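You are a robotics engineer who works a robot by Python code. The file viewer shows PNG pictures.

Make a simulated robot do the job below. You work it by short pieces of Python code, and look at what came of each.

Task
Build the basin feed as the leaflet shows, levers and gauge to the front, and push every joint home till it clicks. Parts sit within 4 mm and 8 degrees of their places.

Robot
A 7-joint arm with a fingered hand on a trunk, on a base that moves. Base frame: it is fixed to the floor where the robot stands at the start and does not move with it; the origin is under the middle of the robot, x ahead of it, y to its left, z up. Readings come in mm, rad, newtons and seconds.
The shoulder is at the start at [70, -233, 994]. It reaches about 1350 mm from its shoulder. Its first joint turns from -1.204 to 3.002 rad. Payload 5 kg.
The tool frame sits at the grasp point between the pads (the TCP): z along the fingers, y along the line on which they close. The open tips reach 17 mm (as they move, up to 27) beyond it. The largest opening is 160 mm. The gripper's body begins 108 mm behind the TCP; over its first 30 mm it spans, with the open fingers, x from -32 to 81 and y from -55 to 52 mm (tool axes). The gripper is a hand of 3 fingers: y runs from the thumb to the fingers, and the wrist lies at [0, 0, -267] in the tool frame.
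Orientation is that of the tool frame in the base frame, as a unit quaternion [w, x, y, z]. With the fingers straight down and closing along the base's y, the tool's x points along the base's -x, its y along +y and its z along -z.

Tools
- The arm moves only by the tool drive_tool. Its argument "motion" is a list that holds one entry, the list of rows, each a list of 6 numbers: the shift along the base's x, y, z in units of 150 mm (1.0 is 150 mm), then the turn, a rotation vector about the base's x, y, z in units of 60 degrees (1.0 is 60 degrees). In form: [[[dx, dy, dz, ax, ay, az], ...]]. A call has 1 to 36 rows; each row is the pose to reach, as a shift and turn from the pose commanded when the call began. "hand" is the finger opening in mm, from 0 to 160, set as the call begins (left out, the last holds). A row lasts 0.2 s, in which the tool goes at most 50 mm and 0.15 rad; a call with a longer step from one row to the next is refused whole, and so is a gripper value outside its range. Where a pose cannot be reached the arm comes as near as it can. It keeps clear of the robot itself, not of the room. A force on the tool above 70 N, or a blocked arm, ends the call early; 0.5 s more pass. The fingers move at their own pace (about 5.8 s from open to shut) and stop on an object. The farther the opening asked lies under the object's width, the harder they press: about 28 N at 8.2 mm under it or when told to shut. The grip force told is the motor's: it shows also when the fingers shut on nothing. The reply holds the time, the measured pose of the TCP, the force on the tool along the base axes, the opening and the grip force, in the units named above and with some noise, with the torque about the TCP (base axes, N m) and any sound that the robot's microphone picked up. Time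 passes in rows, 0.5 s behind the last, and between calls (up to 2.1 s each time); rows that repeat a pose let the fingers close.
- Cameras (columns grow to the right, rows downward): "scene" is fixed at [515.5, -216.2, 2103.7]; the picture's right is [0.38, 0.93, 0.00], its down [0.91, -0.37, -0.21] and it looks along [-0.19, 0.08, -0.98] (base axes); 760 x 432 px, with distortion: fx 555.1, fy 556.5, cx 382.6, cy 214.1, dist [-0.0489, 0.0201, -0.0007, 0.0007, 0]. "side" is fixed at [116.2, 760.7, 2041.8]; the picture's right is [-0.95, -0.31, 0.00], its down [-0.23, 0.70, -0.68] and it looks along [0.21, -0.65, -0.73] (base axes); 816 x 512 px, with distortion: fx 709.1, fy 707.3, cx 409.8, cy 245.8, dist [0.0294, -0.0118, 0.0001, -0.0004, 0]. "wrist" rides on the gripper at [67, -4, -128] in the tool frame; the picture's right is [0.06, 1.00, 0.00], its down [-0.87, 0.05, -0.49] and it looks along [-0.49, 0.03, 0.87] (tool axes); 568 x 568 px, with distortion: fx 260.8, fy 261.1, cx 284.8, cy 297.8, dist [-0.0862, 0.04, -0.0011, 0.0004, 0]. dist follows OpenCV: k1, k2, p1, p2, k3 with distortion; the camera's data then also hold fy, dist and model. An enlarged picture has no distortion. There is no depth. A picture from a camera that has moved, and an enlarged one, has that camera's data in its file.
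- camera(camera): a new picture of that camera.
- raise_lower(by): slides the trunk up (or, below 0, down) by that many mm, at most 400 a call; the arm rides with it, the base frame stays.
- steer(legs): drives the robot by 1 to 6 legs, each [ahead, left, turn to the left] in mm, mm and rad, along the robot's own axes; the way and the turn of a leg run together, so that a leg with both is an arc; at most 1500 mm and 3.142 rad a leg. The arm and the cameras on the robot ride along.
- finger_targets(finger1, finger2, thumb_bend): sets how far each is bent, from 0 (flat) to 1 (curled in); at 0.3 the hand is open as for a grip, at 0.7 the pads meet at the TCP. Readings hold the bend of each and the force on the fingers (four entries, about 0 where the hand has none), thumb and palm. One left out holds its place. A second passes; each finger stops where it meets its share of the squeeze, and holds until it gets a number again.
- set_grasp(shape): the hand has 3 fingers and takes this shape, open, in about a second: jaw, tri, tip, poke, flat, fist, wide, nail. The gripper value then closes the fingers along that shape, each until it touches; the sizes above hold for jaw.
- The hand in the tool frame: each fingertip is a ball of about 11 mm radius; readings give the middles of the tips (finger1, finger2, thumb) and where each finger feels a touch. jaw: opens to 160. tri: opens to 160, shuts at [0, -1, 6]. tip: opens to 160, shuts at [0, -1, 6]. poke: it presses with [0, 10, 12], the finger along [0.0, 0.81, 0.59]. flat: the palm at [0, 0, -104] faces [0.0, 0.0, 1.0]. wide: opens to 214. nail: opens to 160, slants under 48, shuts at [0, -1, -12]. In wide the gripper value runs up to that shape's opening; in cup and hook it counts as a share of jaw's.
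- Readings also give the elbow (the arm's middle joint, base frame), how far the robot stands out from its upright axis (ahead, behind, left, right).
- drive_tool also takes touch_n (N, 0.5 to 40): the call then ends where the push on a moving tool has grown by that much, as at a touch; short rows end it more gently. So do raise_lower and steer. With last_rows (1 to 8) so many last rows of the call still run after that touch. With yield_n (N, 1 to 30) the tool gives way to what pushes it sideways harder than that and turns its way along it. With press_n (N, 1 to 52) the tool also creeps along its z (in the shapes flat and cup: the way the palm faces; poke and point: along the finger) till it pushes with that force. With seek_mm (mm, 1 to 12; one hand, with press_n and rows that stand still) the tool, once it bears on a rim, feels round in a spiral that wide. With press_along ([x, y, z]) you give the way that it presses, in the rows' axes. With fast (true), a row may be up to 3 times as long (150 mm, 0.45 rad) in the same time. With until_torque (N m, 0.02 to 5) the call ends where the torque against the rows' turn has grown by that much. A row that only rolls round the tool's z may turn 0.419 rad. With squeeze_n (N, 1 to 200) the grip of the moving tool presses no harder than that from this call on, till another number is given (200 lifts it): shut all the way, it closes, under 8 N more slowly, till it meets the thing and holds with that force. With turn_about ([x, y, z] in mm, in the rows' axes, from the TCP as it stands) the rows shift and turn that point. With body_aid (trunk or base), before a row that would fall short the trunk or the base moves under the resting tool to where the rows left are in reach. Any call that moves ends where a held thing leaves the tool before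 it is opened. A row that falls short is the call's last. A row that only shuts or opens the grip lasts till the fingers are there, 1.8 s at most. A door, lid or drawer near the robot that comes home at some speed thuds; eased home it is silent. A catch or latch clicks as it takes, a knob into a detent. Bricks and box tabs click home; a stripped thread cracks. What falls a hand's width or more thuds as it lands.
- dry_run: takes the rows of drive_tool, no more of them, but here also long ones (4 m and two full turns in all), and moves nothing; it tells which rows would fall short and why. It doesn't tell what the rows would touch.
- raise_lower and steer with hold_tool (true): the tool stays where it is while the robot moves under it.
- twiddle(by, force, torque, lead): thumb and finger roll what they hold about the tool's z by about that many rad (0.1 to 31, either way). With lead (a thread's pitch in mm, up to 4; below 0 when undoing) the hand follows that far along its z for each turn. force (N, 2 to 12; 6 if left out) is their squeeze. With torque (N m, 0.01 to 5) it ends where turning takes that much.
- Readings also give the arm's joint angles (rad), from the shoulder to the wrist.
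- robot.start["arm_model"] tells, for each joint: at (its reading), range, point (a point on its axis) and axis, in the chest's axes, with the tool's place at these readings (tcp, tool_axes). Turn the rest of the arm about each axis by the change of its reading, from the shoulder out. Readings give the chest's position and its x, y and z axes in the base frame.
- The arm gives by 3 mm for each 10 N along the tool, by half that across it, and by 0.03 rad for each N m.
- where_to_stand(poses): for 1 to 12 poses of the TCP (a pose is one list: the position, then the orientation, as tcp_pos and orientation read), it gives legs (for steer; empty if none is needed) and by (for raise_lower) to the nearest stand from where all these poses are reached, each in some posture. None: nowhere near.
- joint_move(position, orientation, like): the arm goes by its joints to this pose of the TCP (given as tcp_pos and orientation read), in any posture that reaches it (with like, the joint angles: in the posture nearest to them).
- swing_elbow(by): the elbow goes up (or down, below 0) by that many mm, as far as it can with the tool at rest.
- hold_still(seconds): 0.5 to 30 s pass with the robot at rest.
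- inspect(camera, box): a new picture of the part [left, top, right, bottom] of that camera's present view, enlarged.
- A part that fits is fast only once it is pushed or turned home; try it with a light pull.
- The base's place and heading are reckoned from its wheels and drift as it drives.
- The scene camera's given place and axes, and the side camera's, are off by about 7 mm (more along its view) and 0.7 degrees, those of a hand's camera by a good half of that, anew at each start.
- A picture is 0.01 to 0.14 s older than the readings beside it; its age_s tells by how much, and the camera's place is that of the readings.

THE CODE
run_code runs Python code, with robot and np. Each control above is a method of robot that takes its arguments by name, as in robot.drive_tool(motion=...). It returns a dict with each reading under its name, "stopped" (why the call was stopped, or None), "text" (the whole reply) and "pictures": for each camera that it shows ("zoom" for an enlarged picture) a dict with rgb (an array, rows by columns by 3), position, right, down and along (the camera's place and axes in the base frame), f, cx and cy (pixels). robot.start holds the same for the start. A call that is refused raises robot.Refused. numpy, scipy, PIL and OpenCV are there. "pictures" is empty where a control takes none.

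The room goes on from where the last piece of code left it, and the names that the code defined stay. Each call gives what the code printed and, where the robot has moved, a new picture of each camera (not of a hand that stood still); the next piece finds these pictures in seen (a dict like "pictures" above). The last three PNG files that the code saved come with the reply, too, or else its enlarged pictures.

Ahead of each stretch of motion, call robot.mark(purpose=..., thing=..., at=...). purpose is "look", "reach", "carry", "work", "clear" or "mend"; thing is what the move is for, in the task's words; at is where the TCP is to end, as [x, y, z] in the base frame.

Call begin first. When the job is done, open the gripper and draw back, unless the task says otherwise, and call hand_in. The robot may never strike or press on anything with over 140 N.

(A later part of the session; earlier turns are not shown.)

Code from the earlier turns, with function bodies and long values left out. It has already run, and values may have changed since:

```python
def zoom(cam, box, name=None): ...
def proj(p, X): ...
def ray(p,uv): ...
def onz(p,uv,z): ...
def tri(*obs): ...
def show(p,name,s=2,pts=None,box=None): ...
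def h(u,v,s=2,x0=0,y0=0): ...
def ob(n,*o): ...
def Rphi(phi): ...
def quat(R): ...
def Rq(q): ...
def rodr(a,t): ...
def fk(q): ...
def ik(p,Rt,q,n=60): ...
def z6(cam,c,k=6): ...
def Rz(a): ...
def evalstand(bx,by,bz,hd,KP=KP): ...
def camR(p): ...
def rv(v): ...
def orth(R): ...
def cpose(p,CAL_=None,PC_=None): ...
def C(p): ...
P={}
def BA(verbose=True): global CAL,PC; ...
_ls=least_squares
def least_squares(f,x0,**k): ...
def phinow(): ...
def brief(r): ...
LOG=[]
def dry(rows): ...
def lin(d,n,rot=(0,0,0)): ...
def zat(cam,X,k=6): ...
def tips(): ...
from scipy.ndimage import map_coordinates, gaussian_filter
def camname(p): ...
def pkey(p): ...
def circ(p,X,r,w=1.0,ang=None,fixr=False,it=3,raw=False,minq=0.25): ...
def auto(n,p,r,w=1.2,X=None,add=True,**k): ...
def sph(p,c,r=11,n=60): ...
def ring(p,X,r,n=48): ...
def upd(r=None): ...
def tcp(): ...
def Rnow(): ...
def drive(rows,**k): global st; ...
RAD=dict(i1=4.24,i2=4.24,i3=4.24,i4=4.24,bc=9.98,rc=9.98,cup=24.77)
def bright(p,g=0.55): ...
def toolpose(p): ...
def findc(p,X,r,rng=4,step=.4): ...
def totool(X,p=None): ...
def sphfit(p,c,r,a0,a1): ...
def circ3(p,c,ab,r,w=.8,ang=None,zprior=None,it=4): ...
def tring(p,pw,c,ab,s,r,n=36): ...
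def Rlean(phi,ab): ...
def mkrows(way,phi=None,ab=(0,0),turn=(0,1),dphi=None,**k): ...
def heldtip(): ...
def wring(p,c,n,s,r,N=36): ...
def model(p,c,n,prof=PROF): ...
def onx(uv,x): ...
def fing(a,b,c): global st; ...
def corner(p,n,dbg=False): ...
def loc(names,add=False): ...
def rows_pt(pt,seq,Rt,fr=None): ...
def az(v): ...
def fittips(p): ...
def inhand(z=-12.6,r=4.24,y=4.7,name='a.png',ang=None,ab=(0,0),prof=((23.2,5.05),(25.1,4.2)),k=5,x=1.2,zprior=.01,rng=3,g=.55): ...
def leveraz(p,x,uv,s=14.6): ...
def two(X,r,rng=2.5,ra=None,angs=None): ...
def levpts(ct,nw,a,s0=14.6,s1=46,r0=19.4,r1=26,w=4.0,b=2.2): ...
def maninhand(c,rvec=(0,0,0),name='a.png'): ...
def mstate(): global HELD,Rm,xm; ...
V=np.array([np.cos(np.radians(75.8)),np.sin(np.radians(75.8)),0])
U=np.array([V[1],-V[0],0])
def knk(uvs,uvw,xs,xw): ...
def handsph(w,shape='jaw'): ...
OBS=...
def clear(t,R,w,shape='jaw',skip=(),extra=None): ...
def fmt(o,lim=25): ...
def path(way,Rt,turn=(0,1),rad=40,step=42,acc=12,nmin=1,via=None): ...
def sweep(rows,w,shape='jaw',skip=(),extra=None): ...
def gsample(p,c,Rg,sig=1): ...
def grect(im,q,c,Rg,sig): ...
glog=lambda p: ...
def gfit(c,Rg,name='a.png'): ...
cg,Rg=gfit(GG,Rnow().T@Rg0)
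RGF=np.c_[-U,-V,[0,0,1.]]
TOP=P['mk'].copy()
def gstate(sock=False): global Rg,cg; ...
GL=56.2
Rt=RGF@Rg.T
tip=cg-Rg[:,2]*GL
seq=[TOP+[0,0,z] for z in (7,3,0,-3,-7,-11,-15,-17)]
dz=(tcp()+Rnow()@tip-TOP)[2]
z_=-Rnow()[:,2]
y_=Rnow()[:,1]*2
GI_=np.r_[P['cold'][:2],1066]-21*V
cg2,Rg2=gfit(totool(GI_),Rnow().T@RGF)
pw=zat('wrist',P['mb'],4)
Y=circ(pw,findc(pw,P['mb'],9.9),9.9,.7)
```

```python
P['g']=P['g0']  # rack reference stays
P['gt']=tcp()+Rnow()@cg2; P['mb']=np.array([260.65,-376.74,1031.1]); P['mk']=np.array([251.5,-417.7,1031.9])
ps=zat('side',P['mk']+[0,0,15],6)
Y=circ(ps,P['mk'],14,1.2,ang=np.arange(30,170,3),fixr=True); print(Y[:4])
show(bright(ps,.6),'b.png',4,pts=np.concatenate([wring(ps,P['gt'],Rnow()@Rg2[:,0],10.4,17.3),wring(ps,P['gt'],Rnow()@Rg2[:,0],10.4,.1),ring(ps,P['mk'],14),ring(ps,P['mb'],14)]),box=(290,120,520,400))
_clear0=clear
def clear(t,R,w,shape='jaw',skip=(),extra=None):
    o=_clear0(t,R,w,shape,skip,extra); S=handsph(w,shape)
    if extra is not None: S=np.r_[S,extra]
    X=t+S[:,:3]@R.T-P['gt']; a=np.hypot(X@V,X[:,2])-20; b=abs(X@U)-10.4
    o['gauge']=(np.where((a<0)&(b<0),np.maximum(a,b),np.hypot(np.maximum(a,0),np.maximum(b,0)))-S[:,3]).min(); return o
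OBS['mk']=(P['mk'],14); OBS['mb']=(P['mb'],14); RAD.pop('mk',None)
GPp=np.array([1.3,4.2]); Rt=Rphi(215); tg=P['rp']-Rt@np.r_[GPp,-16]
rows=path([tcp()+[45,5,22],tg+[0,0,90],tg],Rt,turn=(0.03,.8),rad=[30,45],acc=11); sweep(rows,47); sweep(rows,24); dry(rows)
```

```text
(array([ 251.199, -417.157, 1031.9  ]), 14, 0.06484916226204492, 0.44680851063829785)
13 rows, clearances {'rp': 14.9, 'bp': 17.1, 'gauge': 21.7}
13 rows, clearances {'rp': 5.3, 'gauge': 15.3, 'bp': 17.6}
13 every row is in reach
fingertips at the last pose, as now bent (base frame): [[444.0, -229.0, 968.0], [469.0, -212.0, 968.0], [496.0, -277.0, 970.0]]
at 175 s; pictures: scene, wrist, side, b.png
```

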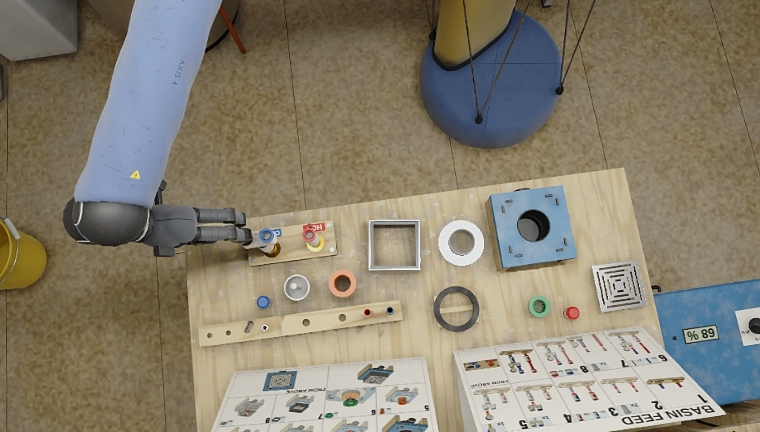

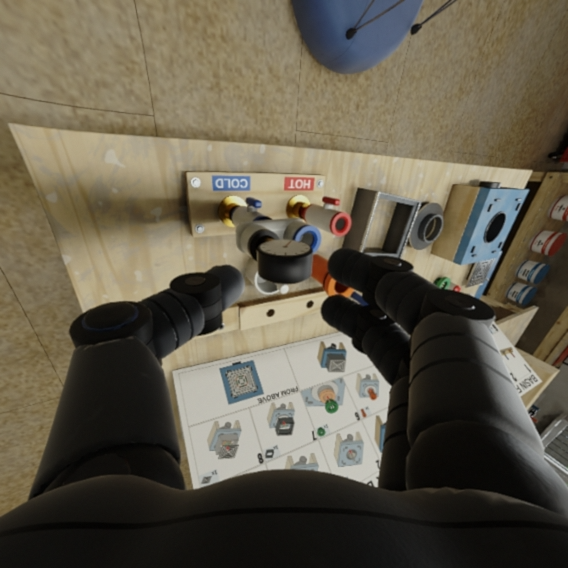

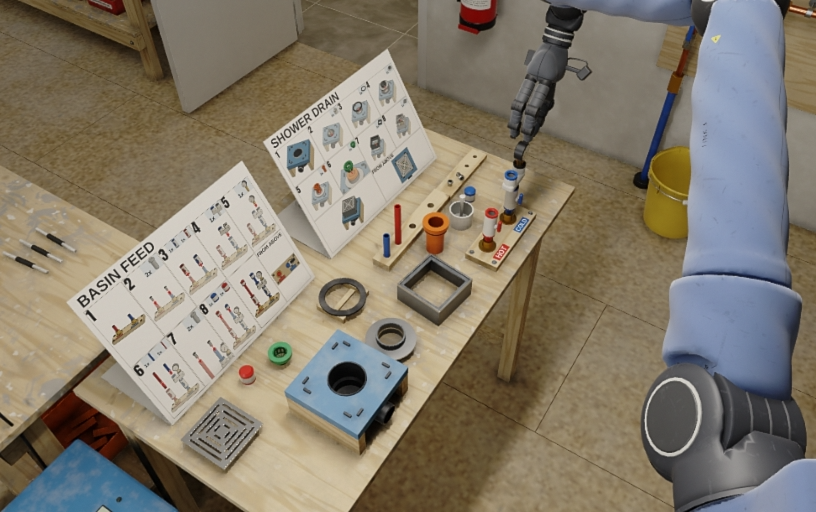

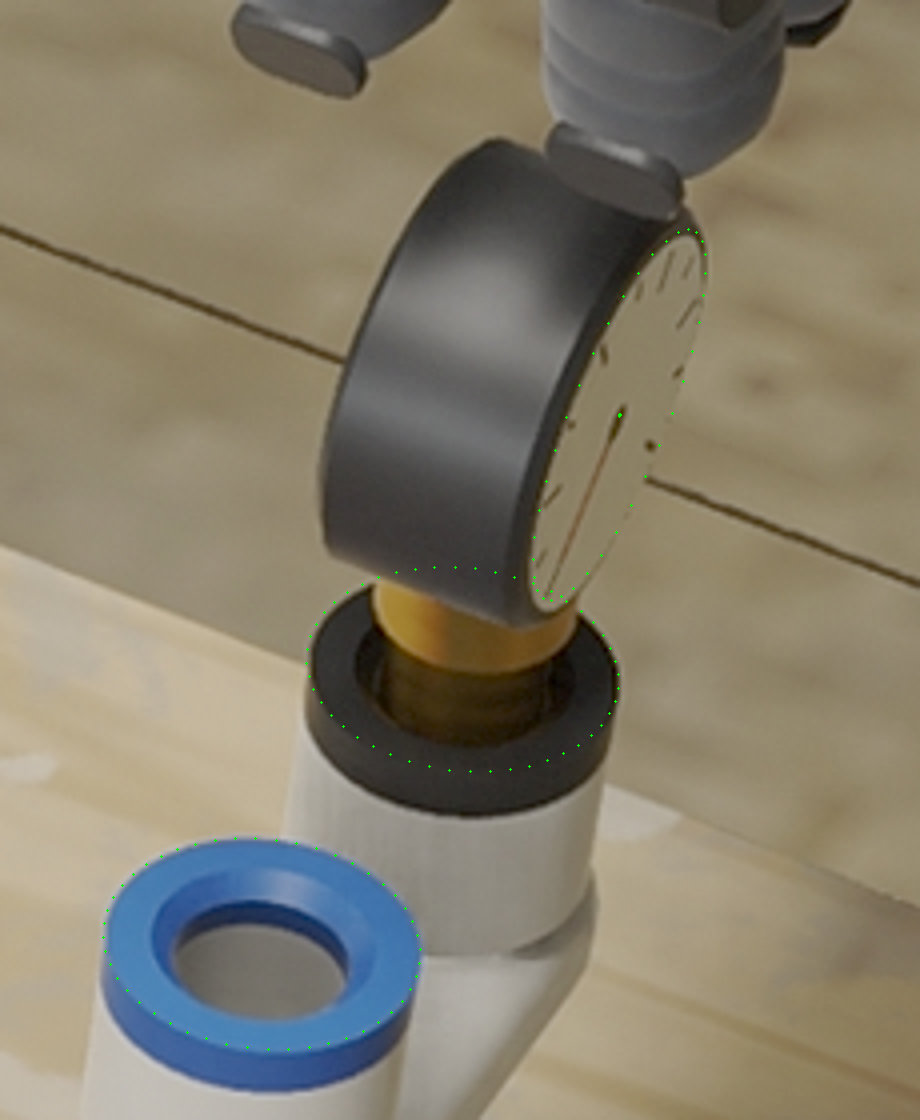

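```python
print([l for l in LOG[-1]['text'].split('\n') if 'heard' in l][:1][0][-200:])
robot.mark(purpose='reach',thing='red pipe',at=[float(v) for v in tg])
r=drive(rows,hand=24)
loc(['cl','hl','cup','bc','i4','or'])
print('pipe in tool',totool(P['rp']))
x,p=inhand(z=totool(P['rp'])[2],r=5.55,y=totool(P['rp'])[1],x=totool(P['rp'])[0],prof=((0,7.5),(111.8,7.5)),k=3.5,g=.7)
```

```text
heard: snap
t 177.9 tcp [476.6, -247.0, 976.6] phi 215.2 tilt [-1.  2.] F [0.1, -0.3, -0.8] T [0.0, -0.02, 0.01] w 24.6 g 0.1 stop None
   tips [[14.7, 21.8, 6.5], [-15.2, 22.0, 5.5], [-0.4, -23.9, 4.4]] ff [0.1, 0.0, 0.0, 0.0, 0.0, 0.1] q [-0.04, 2.033, -0.646, 1.585, -0.874, 0.45, -0.272]
    joints allow a turn about the tool's z of : [3.491, -3.491]
   cam-tcp [ 476.75 -248.11  975.6 ] phi 215.10 tilt [-0.6  3.1]
loc ['or'] skip [] res 0.00 true [ 475.79 -247.3   975.81] minus raw [-0.96  0.81  0.21] phi 215.10 tilt [-1.2  3.6]
pipe in tool [  2.563   2.001 -14.577]
in hand [  3.01   2.17 -15.97] tilt deg [ 0.2 -0.5] inl 0.96
at 178 s; pictures: scene, wrist, side, a.png
```

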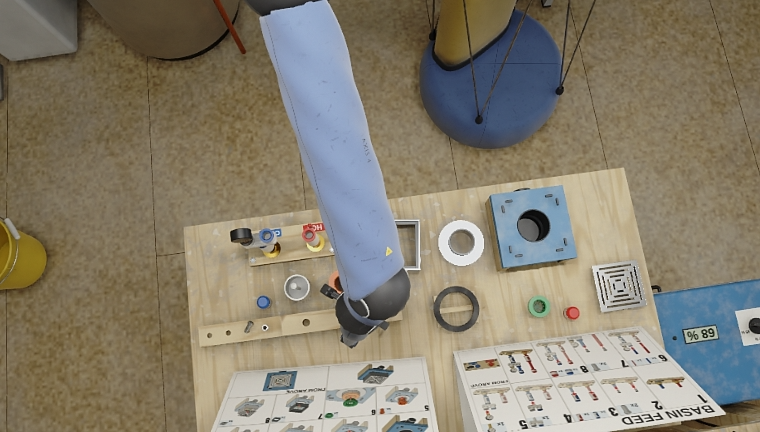

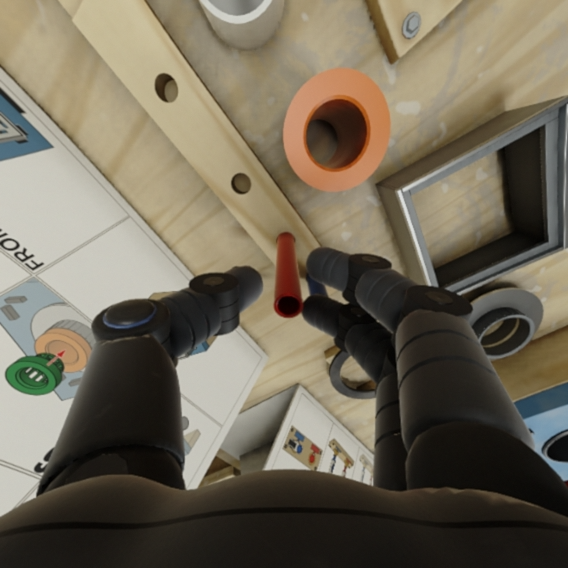

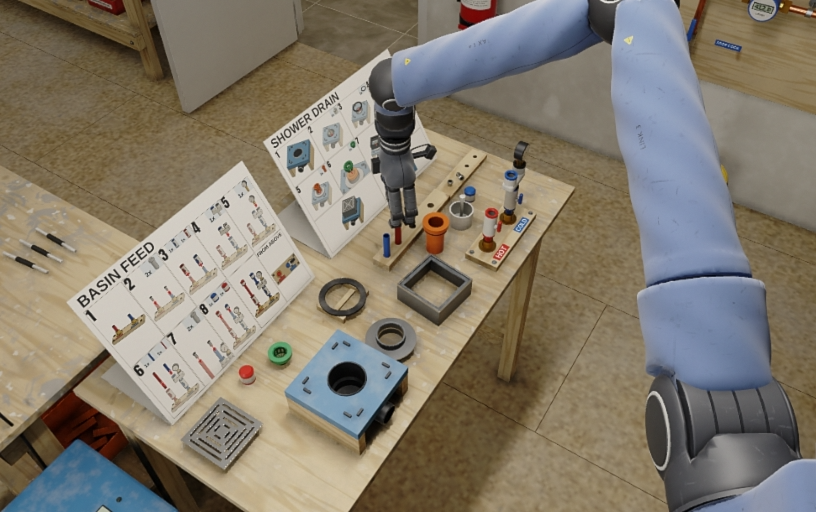

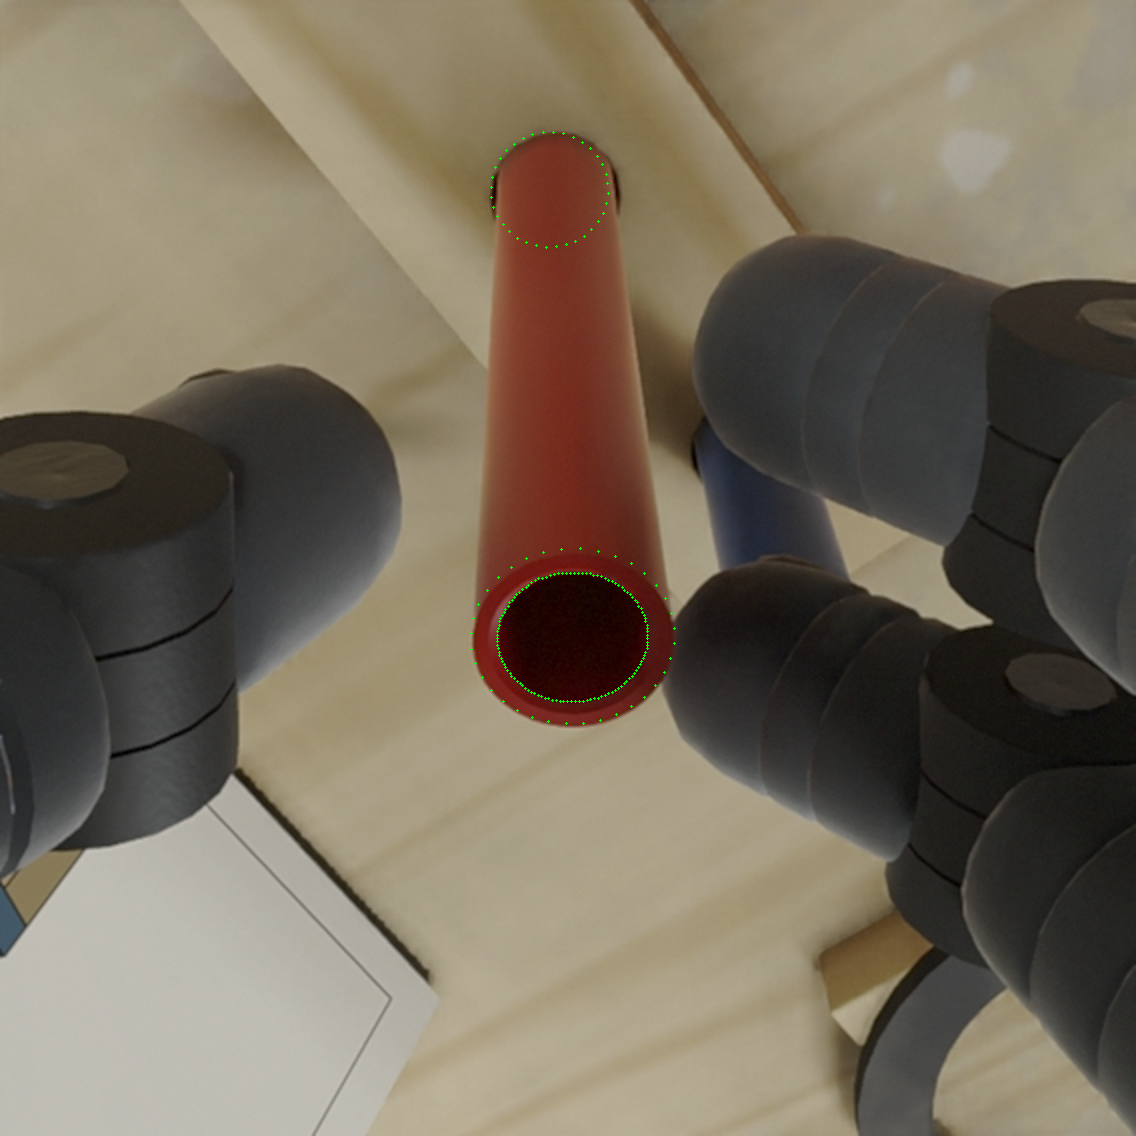

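```python
def pipefit(c,ab,L,end=True,name='a.png',r=7.5,col=0,s0=38,rng=3):
    x,p=inhand(z=c[2],r=5.55,y=c[1],x=c[0],ab=ab,k=3.2,name=None,rng=rng); t,R=toolpose(p); q=C(p); o=(q['position']-t)@R
    a=p['rgb'].astype(float); m=gaussian_filter((a[...,col]+2)/(a.sum(2)+6),1); x0=x.copy()
    def pts(x):
        n=np.r_[x[3:],1]; n/=np.linalg.norm(n); e=o-x[:3]; e-=n*(e@n); D=np.linalg.norm(e); e/=D; g=np.cross(n,e); ca=r/D; sa=np.sqrt(1-ca*ca); B=[];N=[]
        for s in np.linspace(s0,L-4,25):
            for sg in (1,-1): u=ca*e+sg*sa*g; B.append(x[:3]+s*n+r*u); N.append(u)
        if end:
            for an in np.radians(np.linspace(-60,60,25)): u=np.cos(an)*e+np.sin(an)*g; B.append(x[:3]+L*n+r*u); N.append(u)
        return np.array(B),np.array(N)
    for w in (5,2,1,.6):
        B,N=pts(x); s=np.linspace(-w,w,61); Q=B[:,None]+N[:,None]*s[None,:,None]; uv=proj(q,t+Q.reshape(-1,3)@R.T)
        v=map_coordinates(m,[uv[:,1],uv[:,0]],order=1,mode='nearest').reshape(len(B),61); j=gaussian_filter(np.gradient(v,axis=1),(0,1.5)).argmin(1); E=uv.reshape(len(B),61,2)[np.arange(len(B)),j]
        def f(y):
            B,N=pts(np.r_[x[:3],y[:2]]); u0=proj(q,t+B@R.T); u1=proj(q,t+(B+N)@R.T)-u0; return np.r_[((E-u0)*u1).sum(1)/(u1**2).sum(1)-y[2],(y[0]-x0[3])*(3 if end else 30)]
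        y=_ls(f,np.r_[x[3:],0],loss='cauchy',f_scale=w*.15).x; x[3:]=y[:2]
    print('pipe',x[:3].round(2),np.degrees(np.arctan(x[3:])).round(2),'dr %.2f inl %.2f'%(y[2],(abs(f(y))<.2).mean()))
    if name: show(bright(p,.7),name,1.5,pts=np.concatenate([proj(q,t+pts(x)[0]@R.T),tring(p,p,x[:3],x[3:],0,r)]))
    return x
d=Rnow()@np.r_[np.array([2.7,2.1])-GPp,0]
r=drive([np.r_[d/150,0,0,0]]*5,hand=2.5,squeeze_n=8)
loc(['or'])
x=pipefit(np.r_[GPp,-15],(0,0),110,end=False)
```

```text
t 180.1 tcp [476.3, -249.9, 976.8] phi 215.2 tilt [-1.  2.] F [0.4, 0.6, -0.5] T [-0.02, 0.01, 0.01] w 0.0 g 8.1 stop None
   tips [[14.9, 9.1, 6.8], [-15.0, 10.0, 6.1], [-0.4, -11.0, 4.4]] ff [4.4, 3.2, 0.0, 0.0, 7.3, 0.0] q [-0.044, 2.032, -0.646, 1.576, -0.874, 0.454, -0.276]
    mean force : [-0.09, 0.14, 0.27]
    touch : [[6.1, 5.9, 6.2], [-7.5, 7.1, 6.4], [0.0, -1.6, 5.1]]
    joints allow a turn about the tool's z of : [3.491, -3.491]
   cam-tcp [ 476.85 -249.9   975.65] phi 215.10 tilt [-2.2  1.6]
loc ['or'] skip [] res 0.00 true [ 476.35 -250.43  975.64] minus raw [-0.49 -0.53 -0.01] phi 215.10 tilt [-2.5  1.3]
in hand [  2.     6.21 -16.78] tilt deg [-0.7 -0.9] inl 0.94
pipe [  2.     6.21 -16.78] [-0.65 -0.68] dr -0.15 inl 0.67
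at 180 s; pictures: scene, wrist, side, a.png
```

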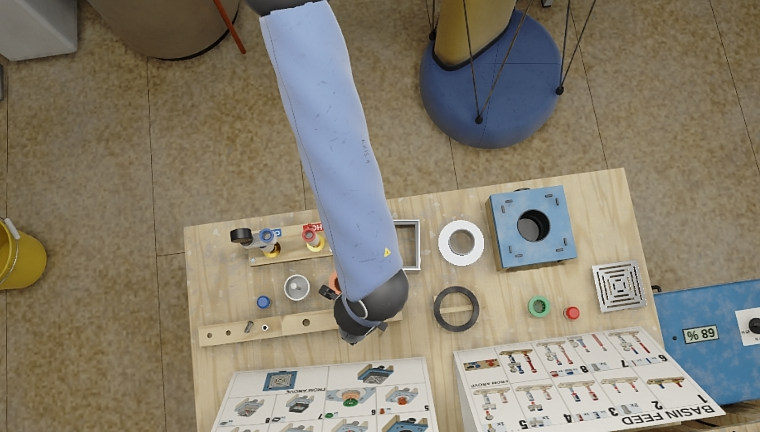

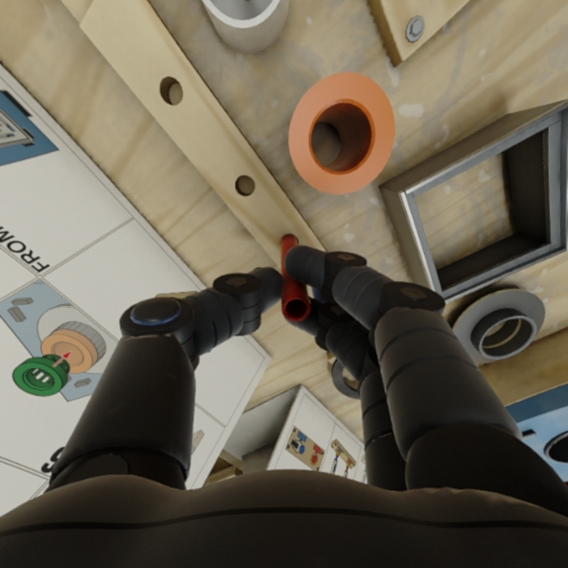

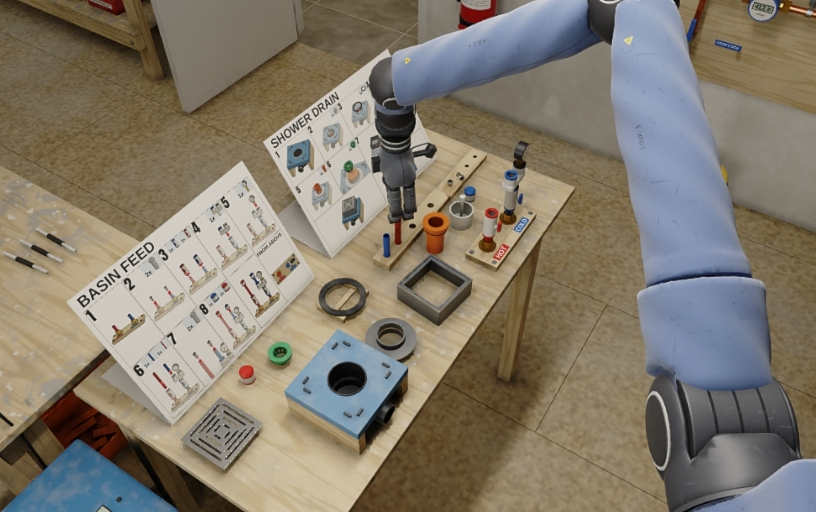

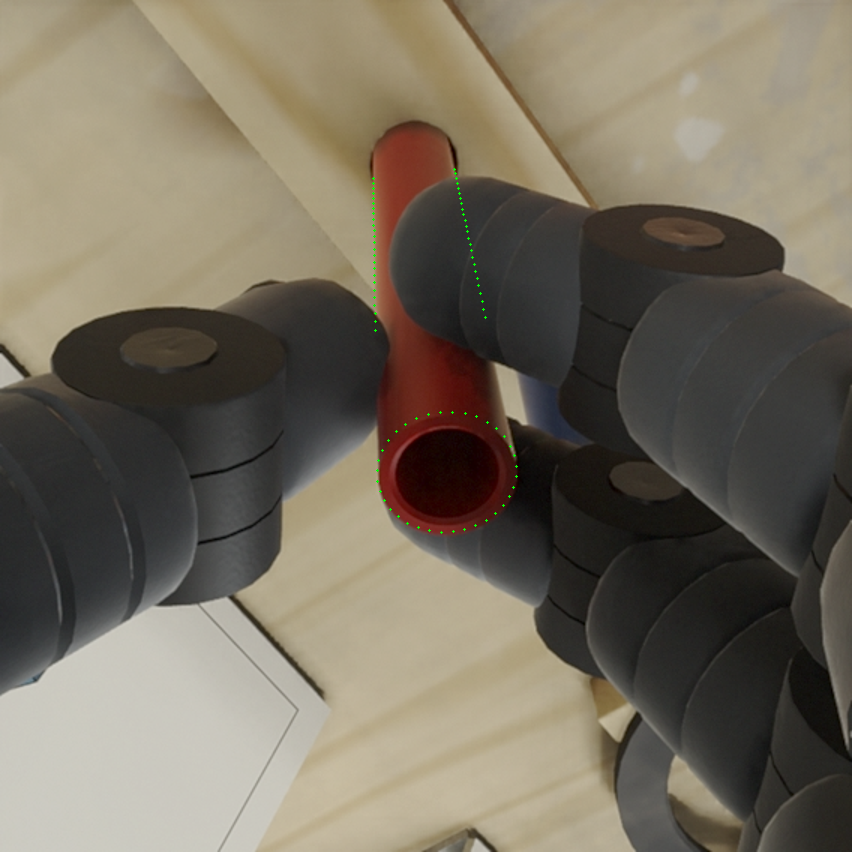

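```python
LR=130.
HELD=dict(c=x[:3].copy(),ab=x[3:].copy(),L=LR); TOP=two(P['rvt'],9.9); TOP[2]=981.4; P['rvt']=TOP.copy()
Rt=Rlean(215,HELD['ab']); tgt=TOP+[0,0,10]-Rt@heldtip(); p0=tcp()
rows=path([np.r_[p0[:2],tgt[2]+8],tgt+[0,0,12],tgt],Rt,turn=(.2,.9),rad=[55,12],acc=10)
n=np.r_[HELD['ab'],1]; ext=np.array([np.r_[HELD['c']+n*s,7.5] for s in np.arange(20,LR-3,8)])
sweep(rows,0,extra=ext,skip=('rp',)); dry(rows)
robot.mark(purpose='carry',thing='red pipe',at=[float(v) for v in tgt-[0,0,32]])
r=drive(rows,squeeze_n=7)
OBS.pop('rp')
def pstate(L,end=True,col=0,Lv=None):
    global x,HELD
    loc(['cl','hl','cup','bc','i4','or'])
    x=pipefit(x[:3],x[3:],Lv or L,end=end,col=col); HELD=dict(c=x[:3].copy(),ab=x[3:].copy(),L=L)
    ct=tcp()+Rnow()@x[:3]; nw=Rnow()@np.r_[x[3:],1]; print('tip-top',tcp()+Rnow()@heldtip()-TOP,'axis',nw,'top',ct)
    ps=zat('side',TOP+[0,0,30],6)
    show(bright(ps,.7),'b.png',2.5,pts=np.concatenate([wring(ps,ct,nw,L,7.5),wring(ps,ct,nw,L/2,7.5),ring(ps,TOP,14)]),box=(280,60,540,450))
pstate(LR)
```

```text
scene [ 280.22 -302.07  981.4 ] r 9.89 inl 0.93
   side [ 280.15 -302.2   981.4 ] r 9.88 inl 0.66
  two [ 280.19 -302.09  981.48] [0.1, 0.1]
12 rows, clearances {'rack': -7.5, 'table': 5.4, 'rv': 8.5, 'bp': 24.8}
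12 every row is in reach
fingertips at the last pose, as now bent (base frame): [[268.0, -308.0, 1098.0], [292.0, -290.0, 1098.0], [291.0, -315.0, 1099.0]]
t 183.5 tcp [283.0, -307.2, 1104.4] phi 215.1 tilt [-15.   2.] F [1.0, 0.0, 0.7] T [0.02, -0.02, -0.03] w 0.0 g 7.2 stop None
   tips [[14.9, 9.1, 6.8], [-15.0, 10.0, 6.1], [-0.4, -11.0, 4.4]] ff [4.4, 3.0, 0.0, 0.0, 6.7, 0.0] q [0.367, 2.327, -1.087, 1.794, -0.857, 0.555, -0.421]
    touch : [[6.6, 5.8, 6.2], [-7.1, 7.6, 6.5], [0.2, -1.5, 4.9]]
    joints allow a turn about the tool's z of : [3.491, -3.142]
   cam-tcp [ 283.33 -306.98 1104.2 ] phi 215.19 tilt [-15.    1.9]
loc ['cl1', 'cl2', 'cl3', 'hl1', 'hl2', 'hl4', 'cup', 'bc', 'i4'] skip ['cl4', 'hl3', 'or'] res 0.10 true [ 283.28 -306.78 1104.28] minus raw [-0.05  0.2   0.07] phi 215.13 tilt [-14.8   1.6]
in hand [  2.52   6.7  -16.86] tilt deg [-1.7 -2.2] inl 0.96
pipe [  2.52   6.7  -16.86] [-1.87 -1.72] dr -0.21 inl 0.59
tip-top [ 1.219 -1.235  9.889] axis [ 0.029 -0.004 -1.001] top [ 277.61  -302.776 1121.232]
at 184 s; pictures: scene, wrist, side, a.png, b.png
```

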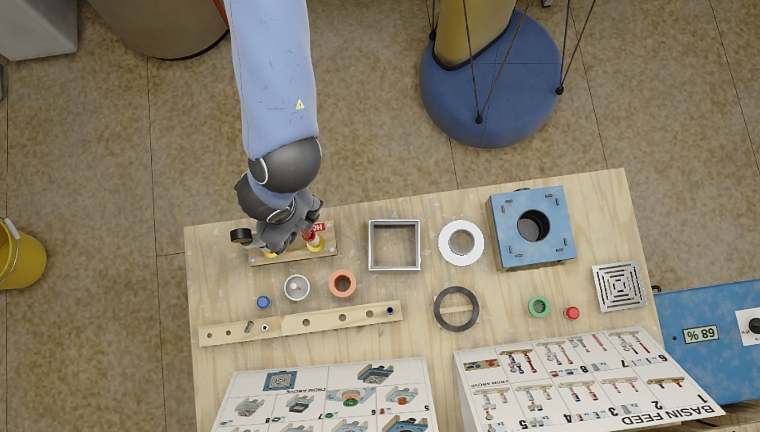

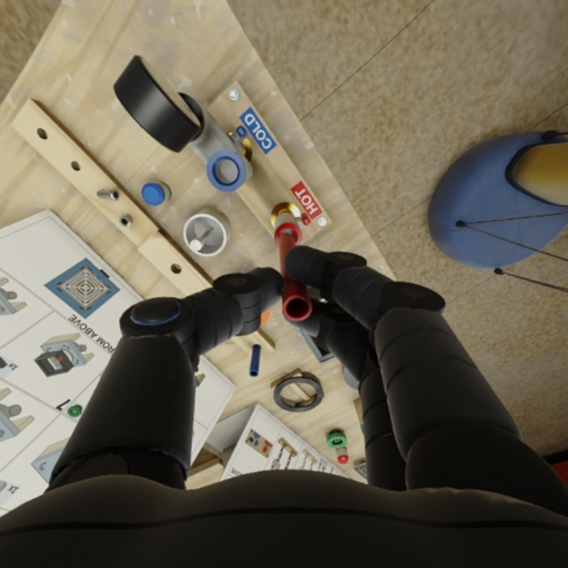

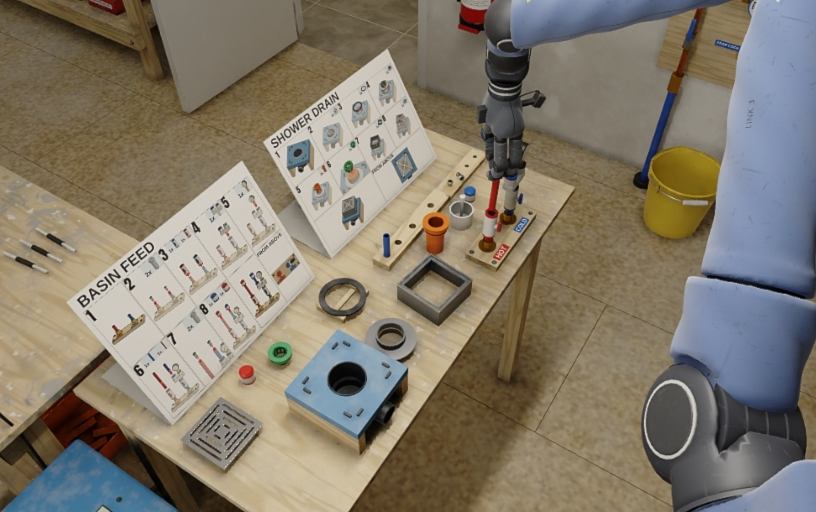

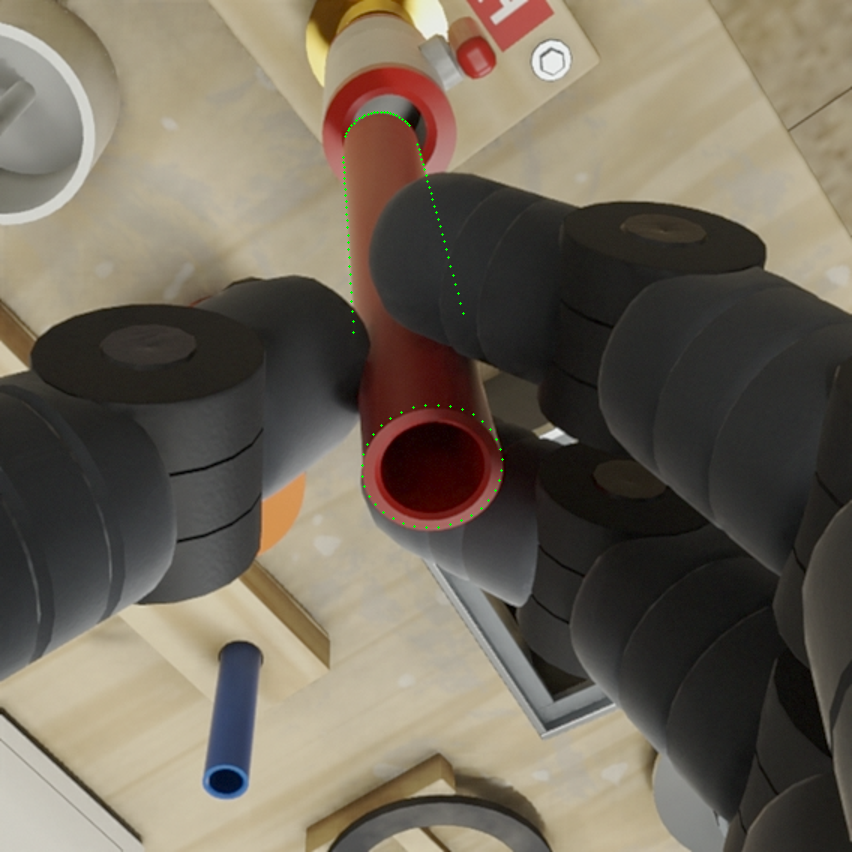

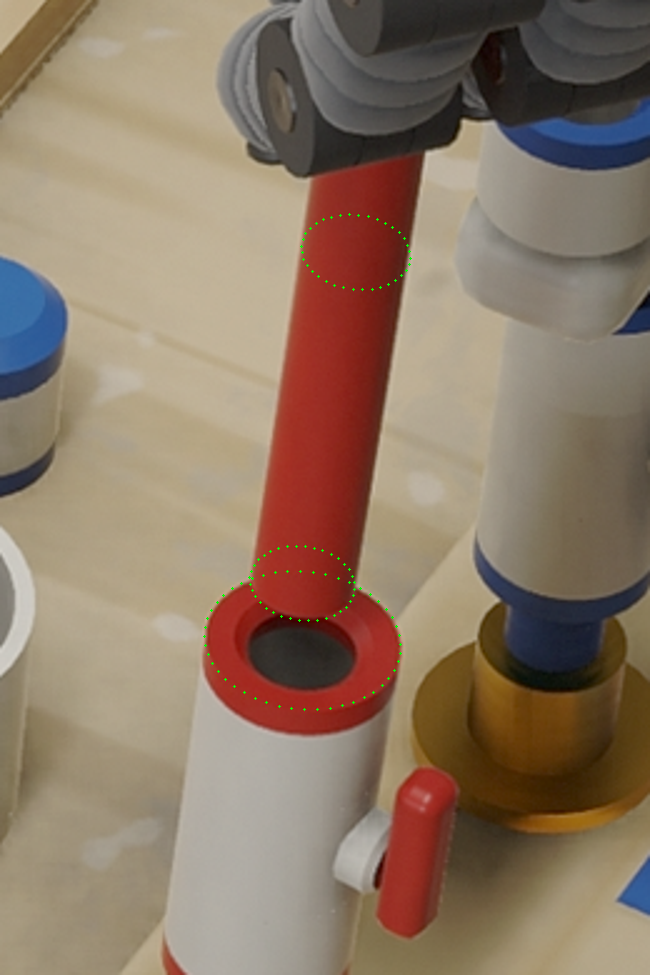

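```python
Rt=Rlean(215,HELD['ab']); tip=heldtip()
robot.mark(purpose='work',thing='red pipe',at=[float(v) for v in TOP+[0,0,-22]-Rt@tip])
off=np.r_[(P['hot']-TOP)[:2],0]
seq=[TOP+[.2,.2,z]+off*f for z,f in ((7,0),(3,0),(0,0),(-3,0),(-7,.2),(-11,.5),(-15,.7))]
r=drive(rows_pt(tip,seq,Rt,fr=[.6,1]),touch_n=5)
dz=(tcp()+Rnow()@tip-TOP)[2]; print(dz)
if dz<-11: r=drive(lin([0,0,-16],7),touch_n=14)
pstate(LR,end=False,Lv=104)
```

```text
t 185.4 tcp [288.4, -307.1, 1079.7] phi 214.9 tilt [-43.   3.] F [-0.5, -0.2, 0.1] T [0.01, 0.02, -0.02] w 0.0 g 7.1 stop None
   tips [[14.9, 9.1, 6.8], [-15.0, 10.0, 6.1], [-0.4, -11.0, 4.4]] ff [4.4, 2.8, 0.0, 0.0, 6.8, 0.0] q [0.337, 2.286, -1.08, 1.778, -0.864, 0.541, -0.412]
    touch : [[7.2, 6.1, 5.9], [-6.9, 7.5, 6.2], [0.3, -2.4, 5.0]]
    joints allow a turn about the tool's z of : [3.491, -3.142]
   cam-tcp [ 288.   -306.61 1078.33] phi 214.91 tilt [-43.9   5.3]
-15.936943690280941
t 187.6 tcp [289.6, -306.0, 1070.6] phi 214.9 tilt [-43.   3.] F [0.0, 0.3, 4.3] T [0.01, 0.04, -0.01] w 0.3 g 6.7 stop stopped in row 7: the force on the tool changed by as much as was asked; the commanded pose now lies on the row's line, as far along as the tool got
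   tips [[14.6, 9.1, 5.6], [-14.8, 10.2, 5.2], [-0.3, -10.2, 3.7]] ff [6.6, 5.4, 0.0, 0.0, 7.2, 0.1] q [0.339, 2.274, -1.087, 1.777, -0.859, 0.531, -0.408]
    touch : [[6.9, 6.5, 5.4], [-7.8, 7.0, 4.7], [0.4, -1.5, 4.1]]
    joints allow a turn about the tool's z of : [3.491, -3.142]
    heard : snap
    stopped in row 7 : the force on the tool changed by as much as was asked; the commanded pose now lies on the row's line, as far along as the tool got
   cam-tcp [ 288.64 -306.41 1069.41] phi 214.94 tilt [-45.9   4.4]
loc ['cl1', 'cl2', 'cl3', 'hl1', 'hl2', 'hl4', 'cup', 'bc', 'i4'] skip ['cl4', 'hl3', 'or'] res 0.11 true [ 288.84 -306.41 1070.11] minus raw [0.2  0.   0.71] phi 214.88 tilt [-44.    4.2]
in hand [  2.23   7.33 -19.17] tilt deg [-1.1 -1.6] inl 0.82
pipe [  2.23   7.33 -19.17] [-1.01 -1.38] dr -0.42 inl 0.49
tip-top [  1.44   -0.373 -21.829] axis [-0.016 -0.005 -1.   ] top [ 283.671 -301.746 1089.553]
at 188 s; pictures: scene, wrist, side, a.png, b.png
```

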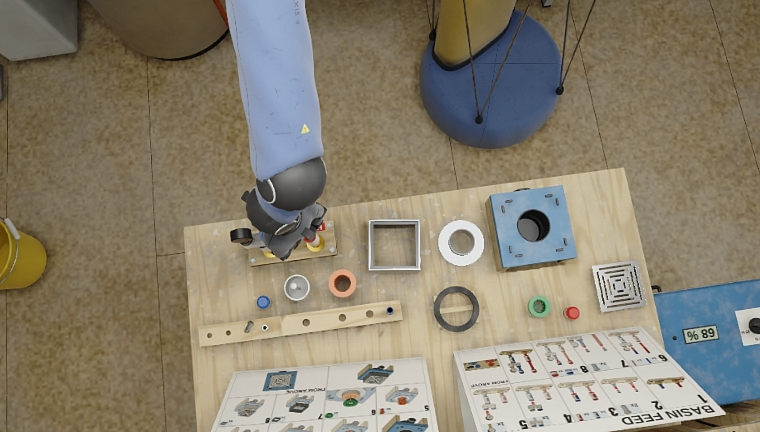

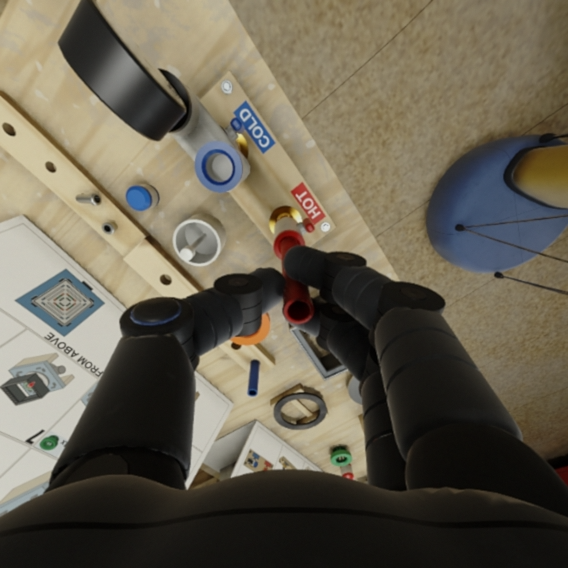

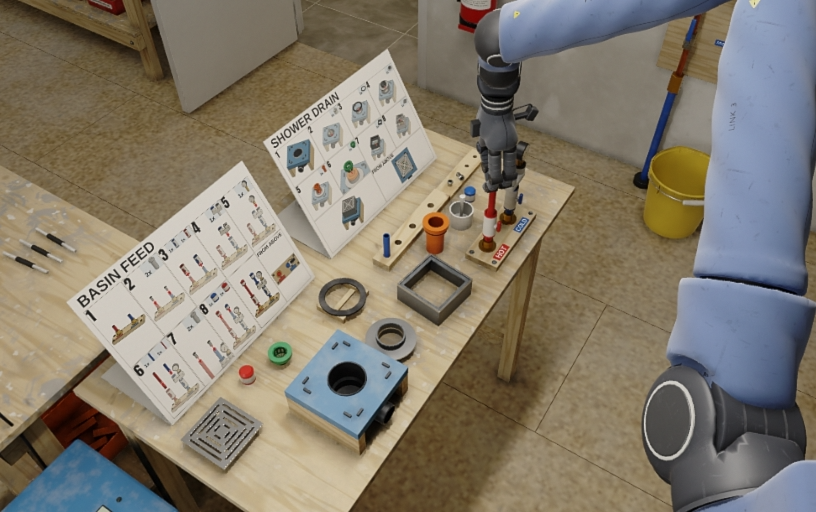

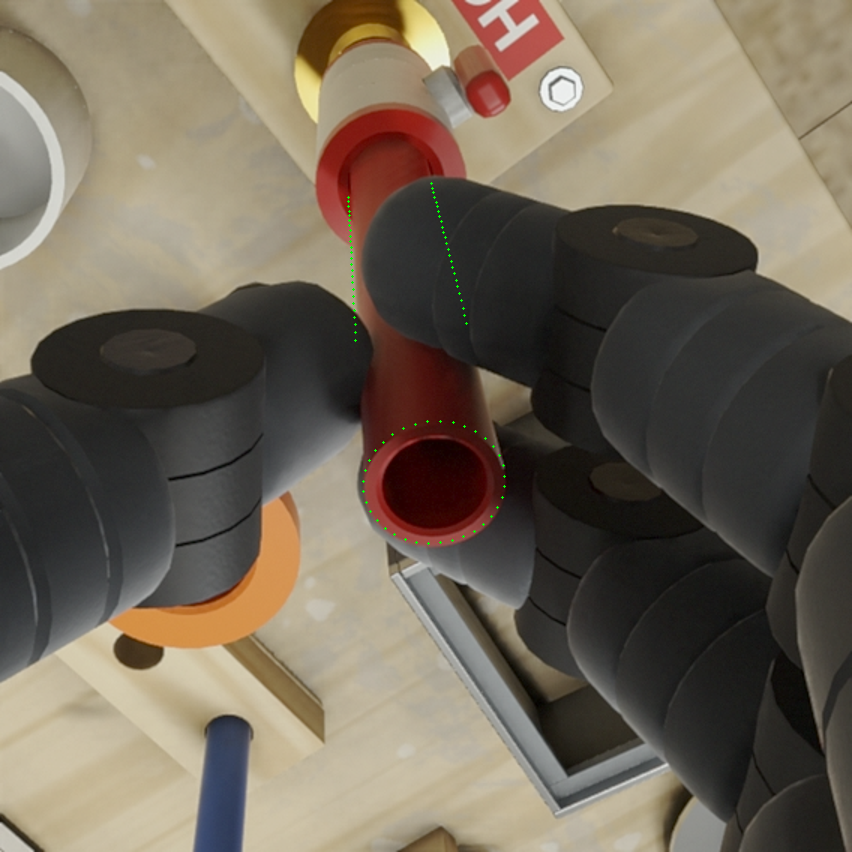

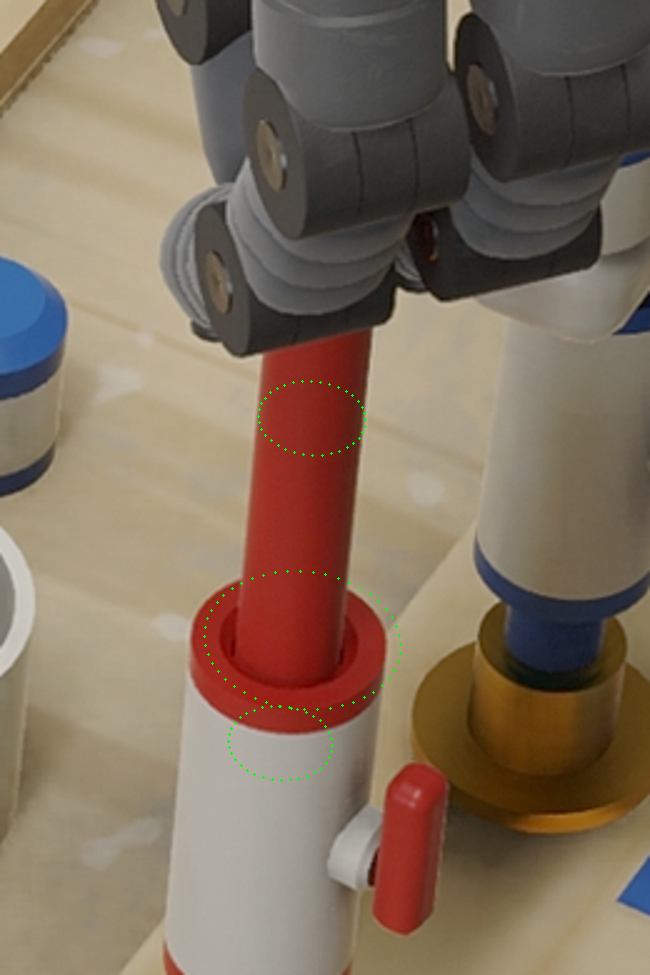

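```python
r=drive(lin([-2.0,0,4.5],2))
pstate(LR,end=False,Lv=104)
```

```text
t 188.3 tcp [286.1, -305.0, 1071.9] phi 214.9 tilt [-43.   3.] F [0.2, 0.1, -2.8] T [-0.03, -0.07, -0.01] w 0.2 g 6.8 stop None
   tips [[14.4, 8.6, 6.9], [-14.8, 10.2, 5.2], [-0.4, -10.7, 3.6]] ff [5.7, 4.8, 0.0, 0.0, 5.9, 0.0] q [0.342, 2.281, -1.089, 1.787, -0.857, 0.529, -0.407]
    touch : [[7.1, 5.3, 5.3], [-8.0, 7.3, 5.1], [-0.4, -1.1, 4.8]]
    joints allow a turn about the tool's z of : [3.491, -3.142]
   cam-tcp [ 286.95 -303.74 1071.61] phi 214.99 tilt [-41.7   4.6]
loc ['cl1', 'cl2', 'cl3', 'hl1', 'hl2', 'hl4', 'cup', 'bc', 'i4'] skip ['cl4', 'hl3', 'or'] res 0.11 true [ 286.7  -304.84 1071.5 ] minus raw [-0.24 -1.1  -0.11] phi 214.89 tilt [-43.    4.1]
in hand [  2.33   7.58 -17.83] tilt deg [-1.4 -2.5] inl 0.93
pipe [  2.33   7.58 -17.83] [ 85.27 -71.82] dr -0.87 inl 0.35
tip-top [-84.329 -95.715 101.073] axis [-8.212 -9.405 -0.686] top [ 281.233 -300.024 1089.608]
at 188 s; pictures: scene, wrist, side, a.png, b.png
```

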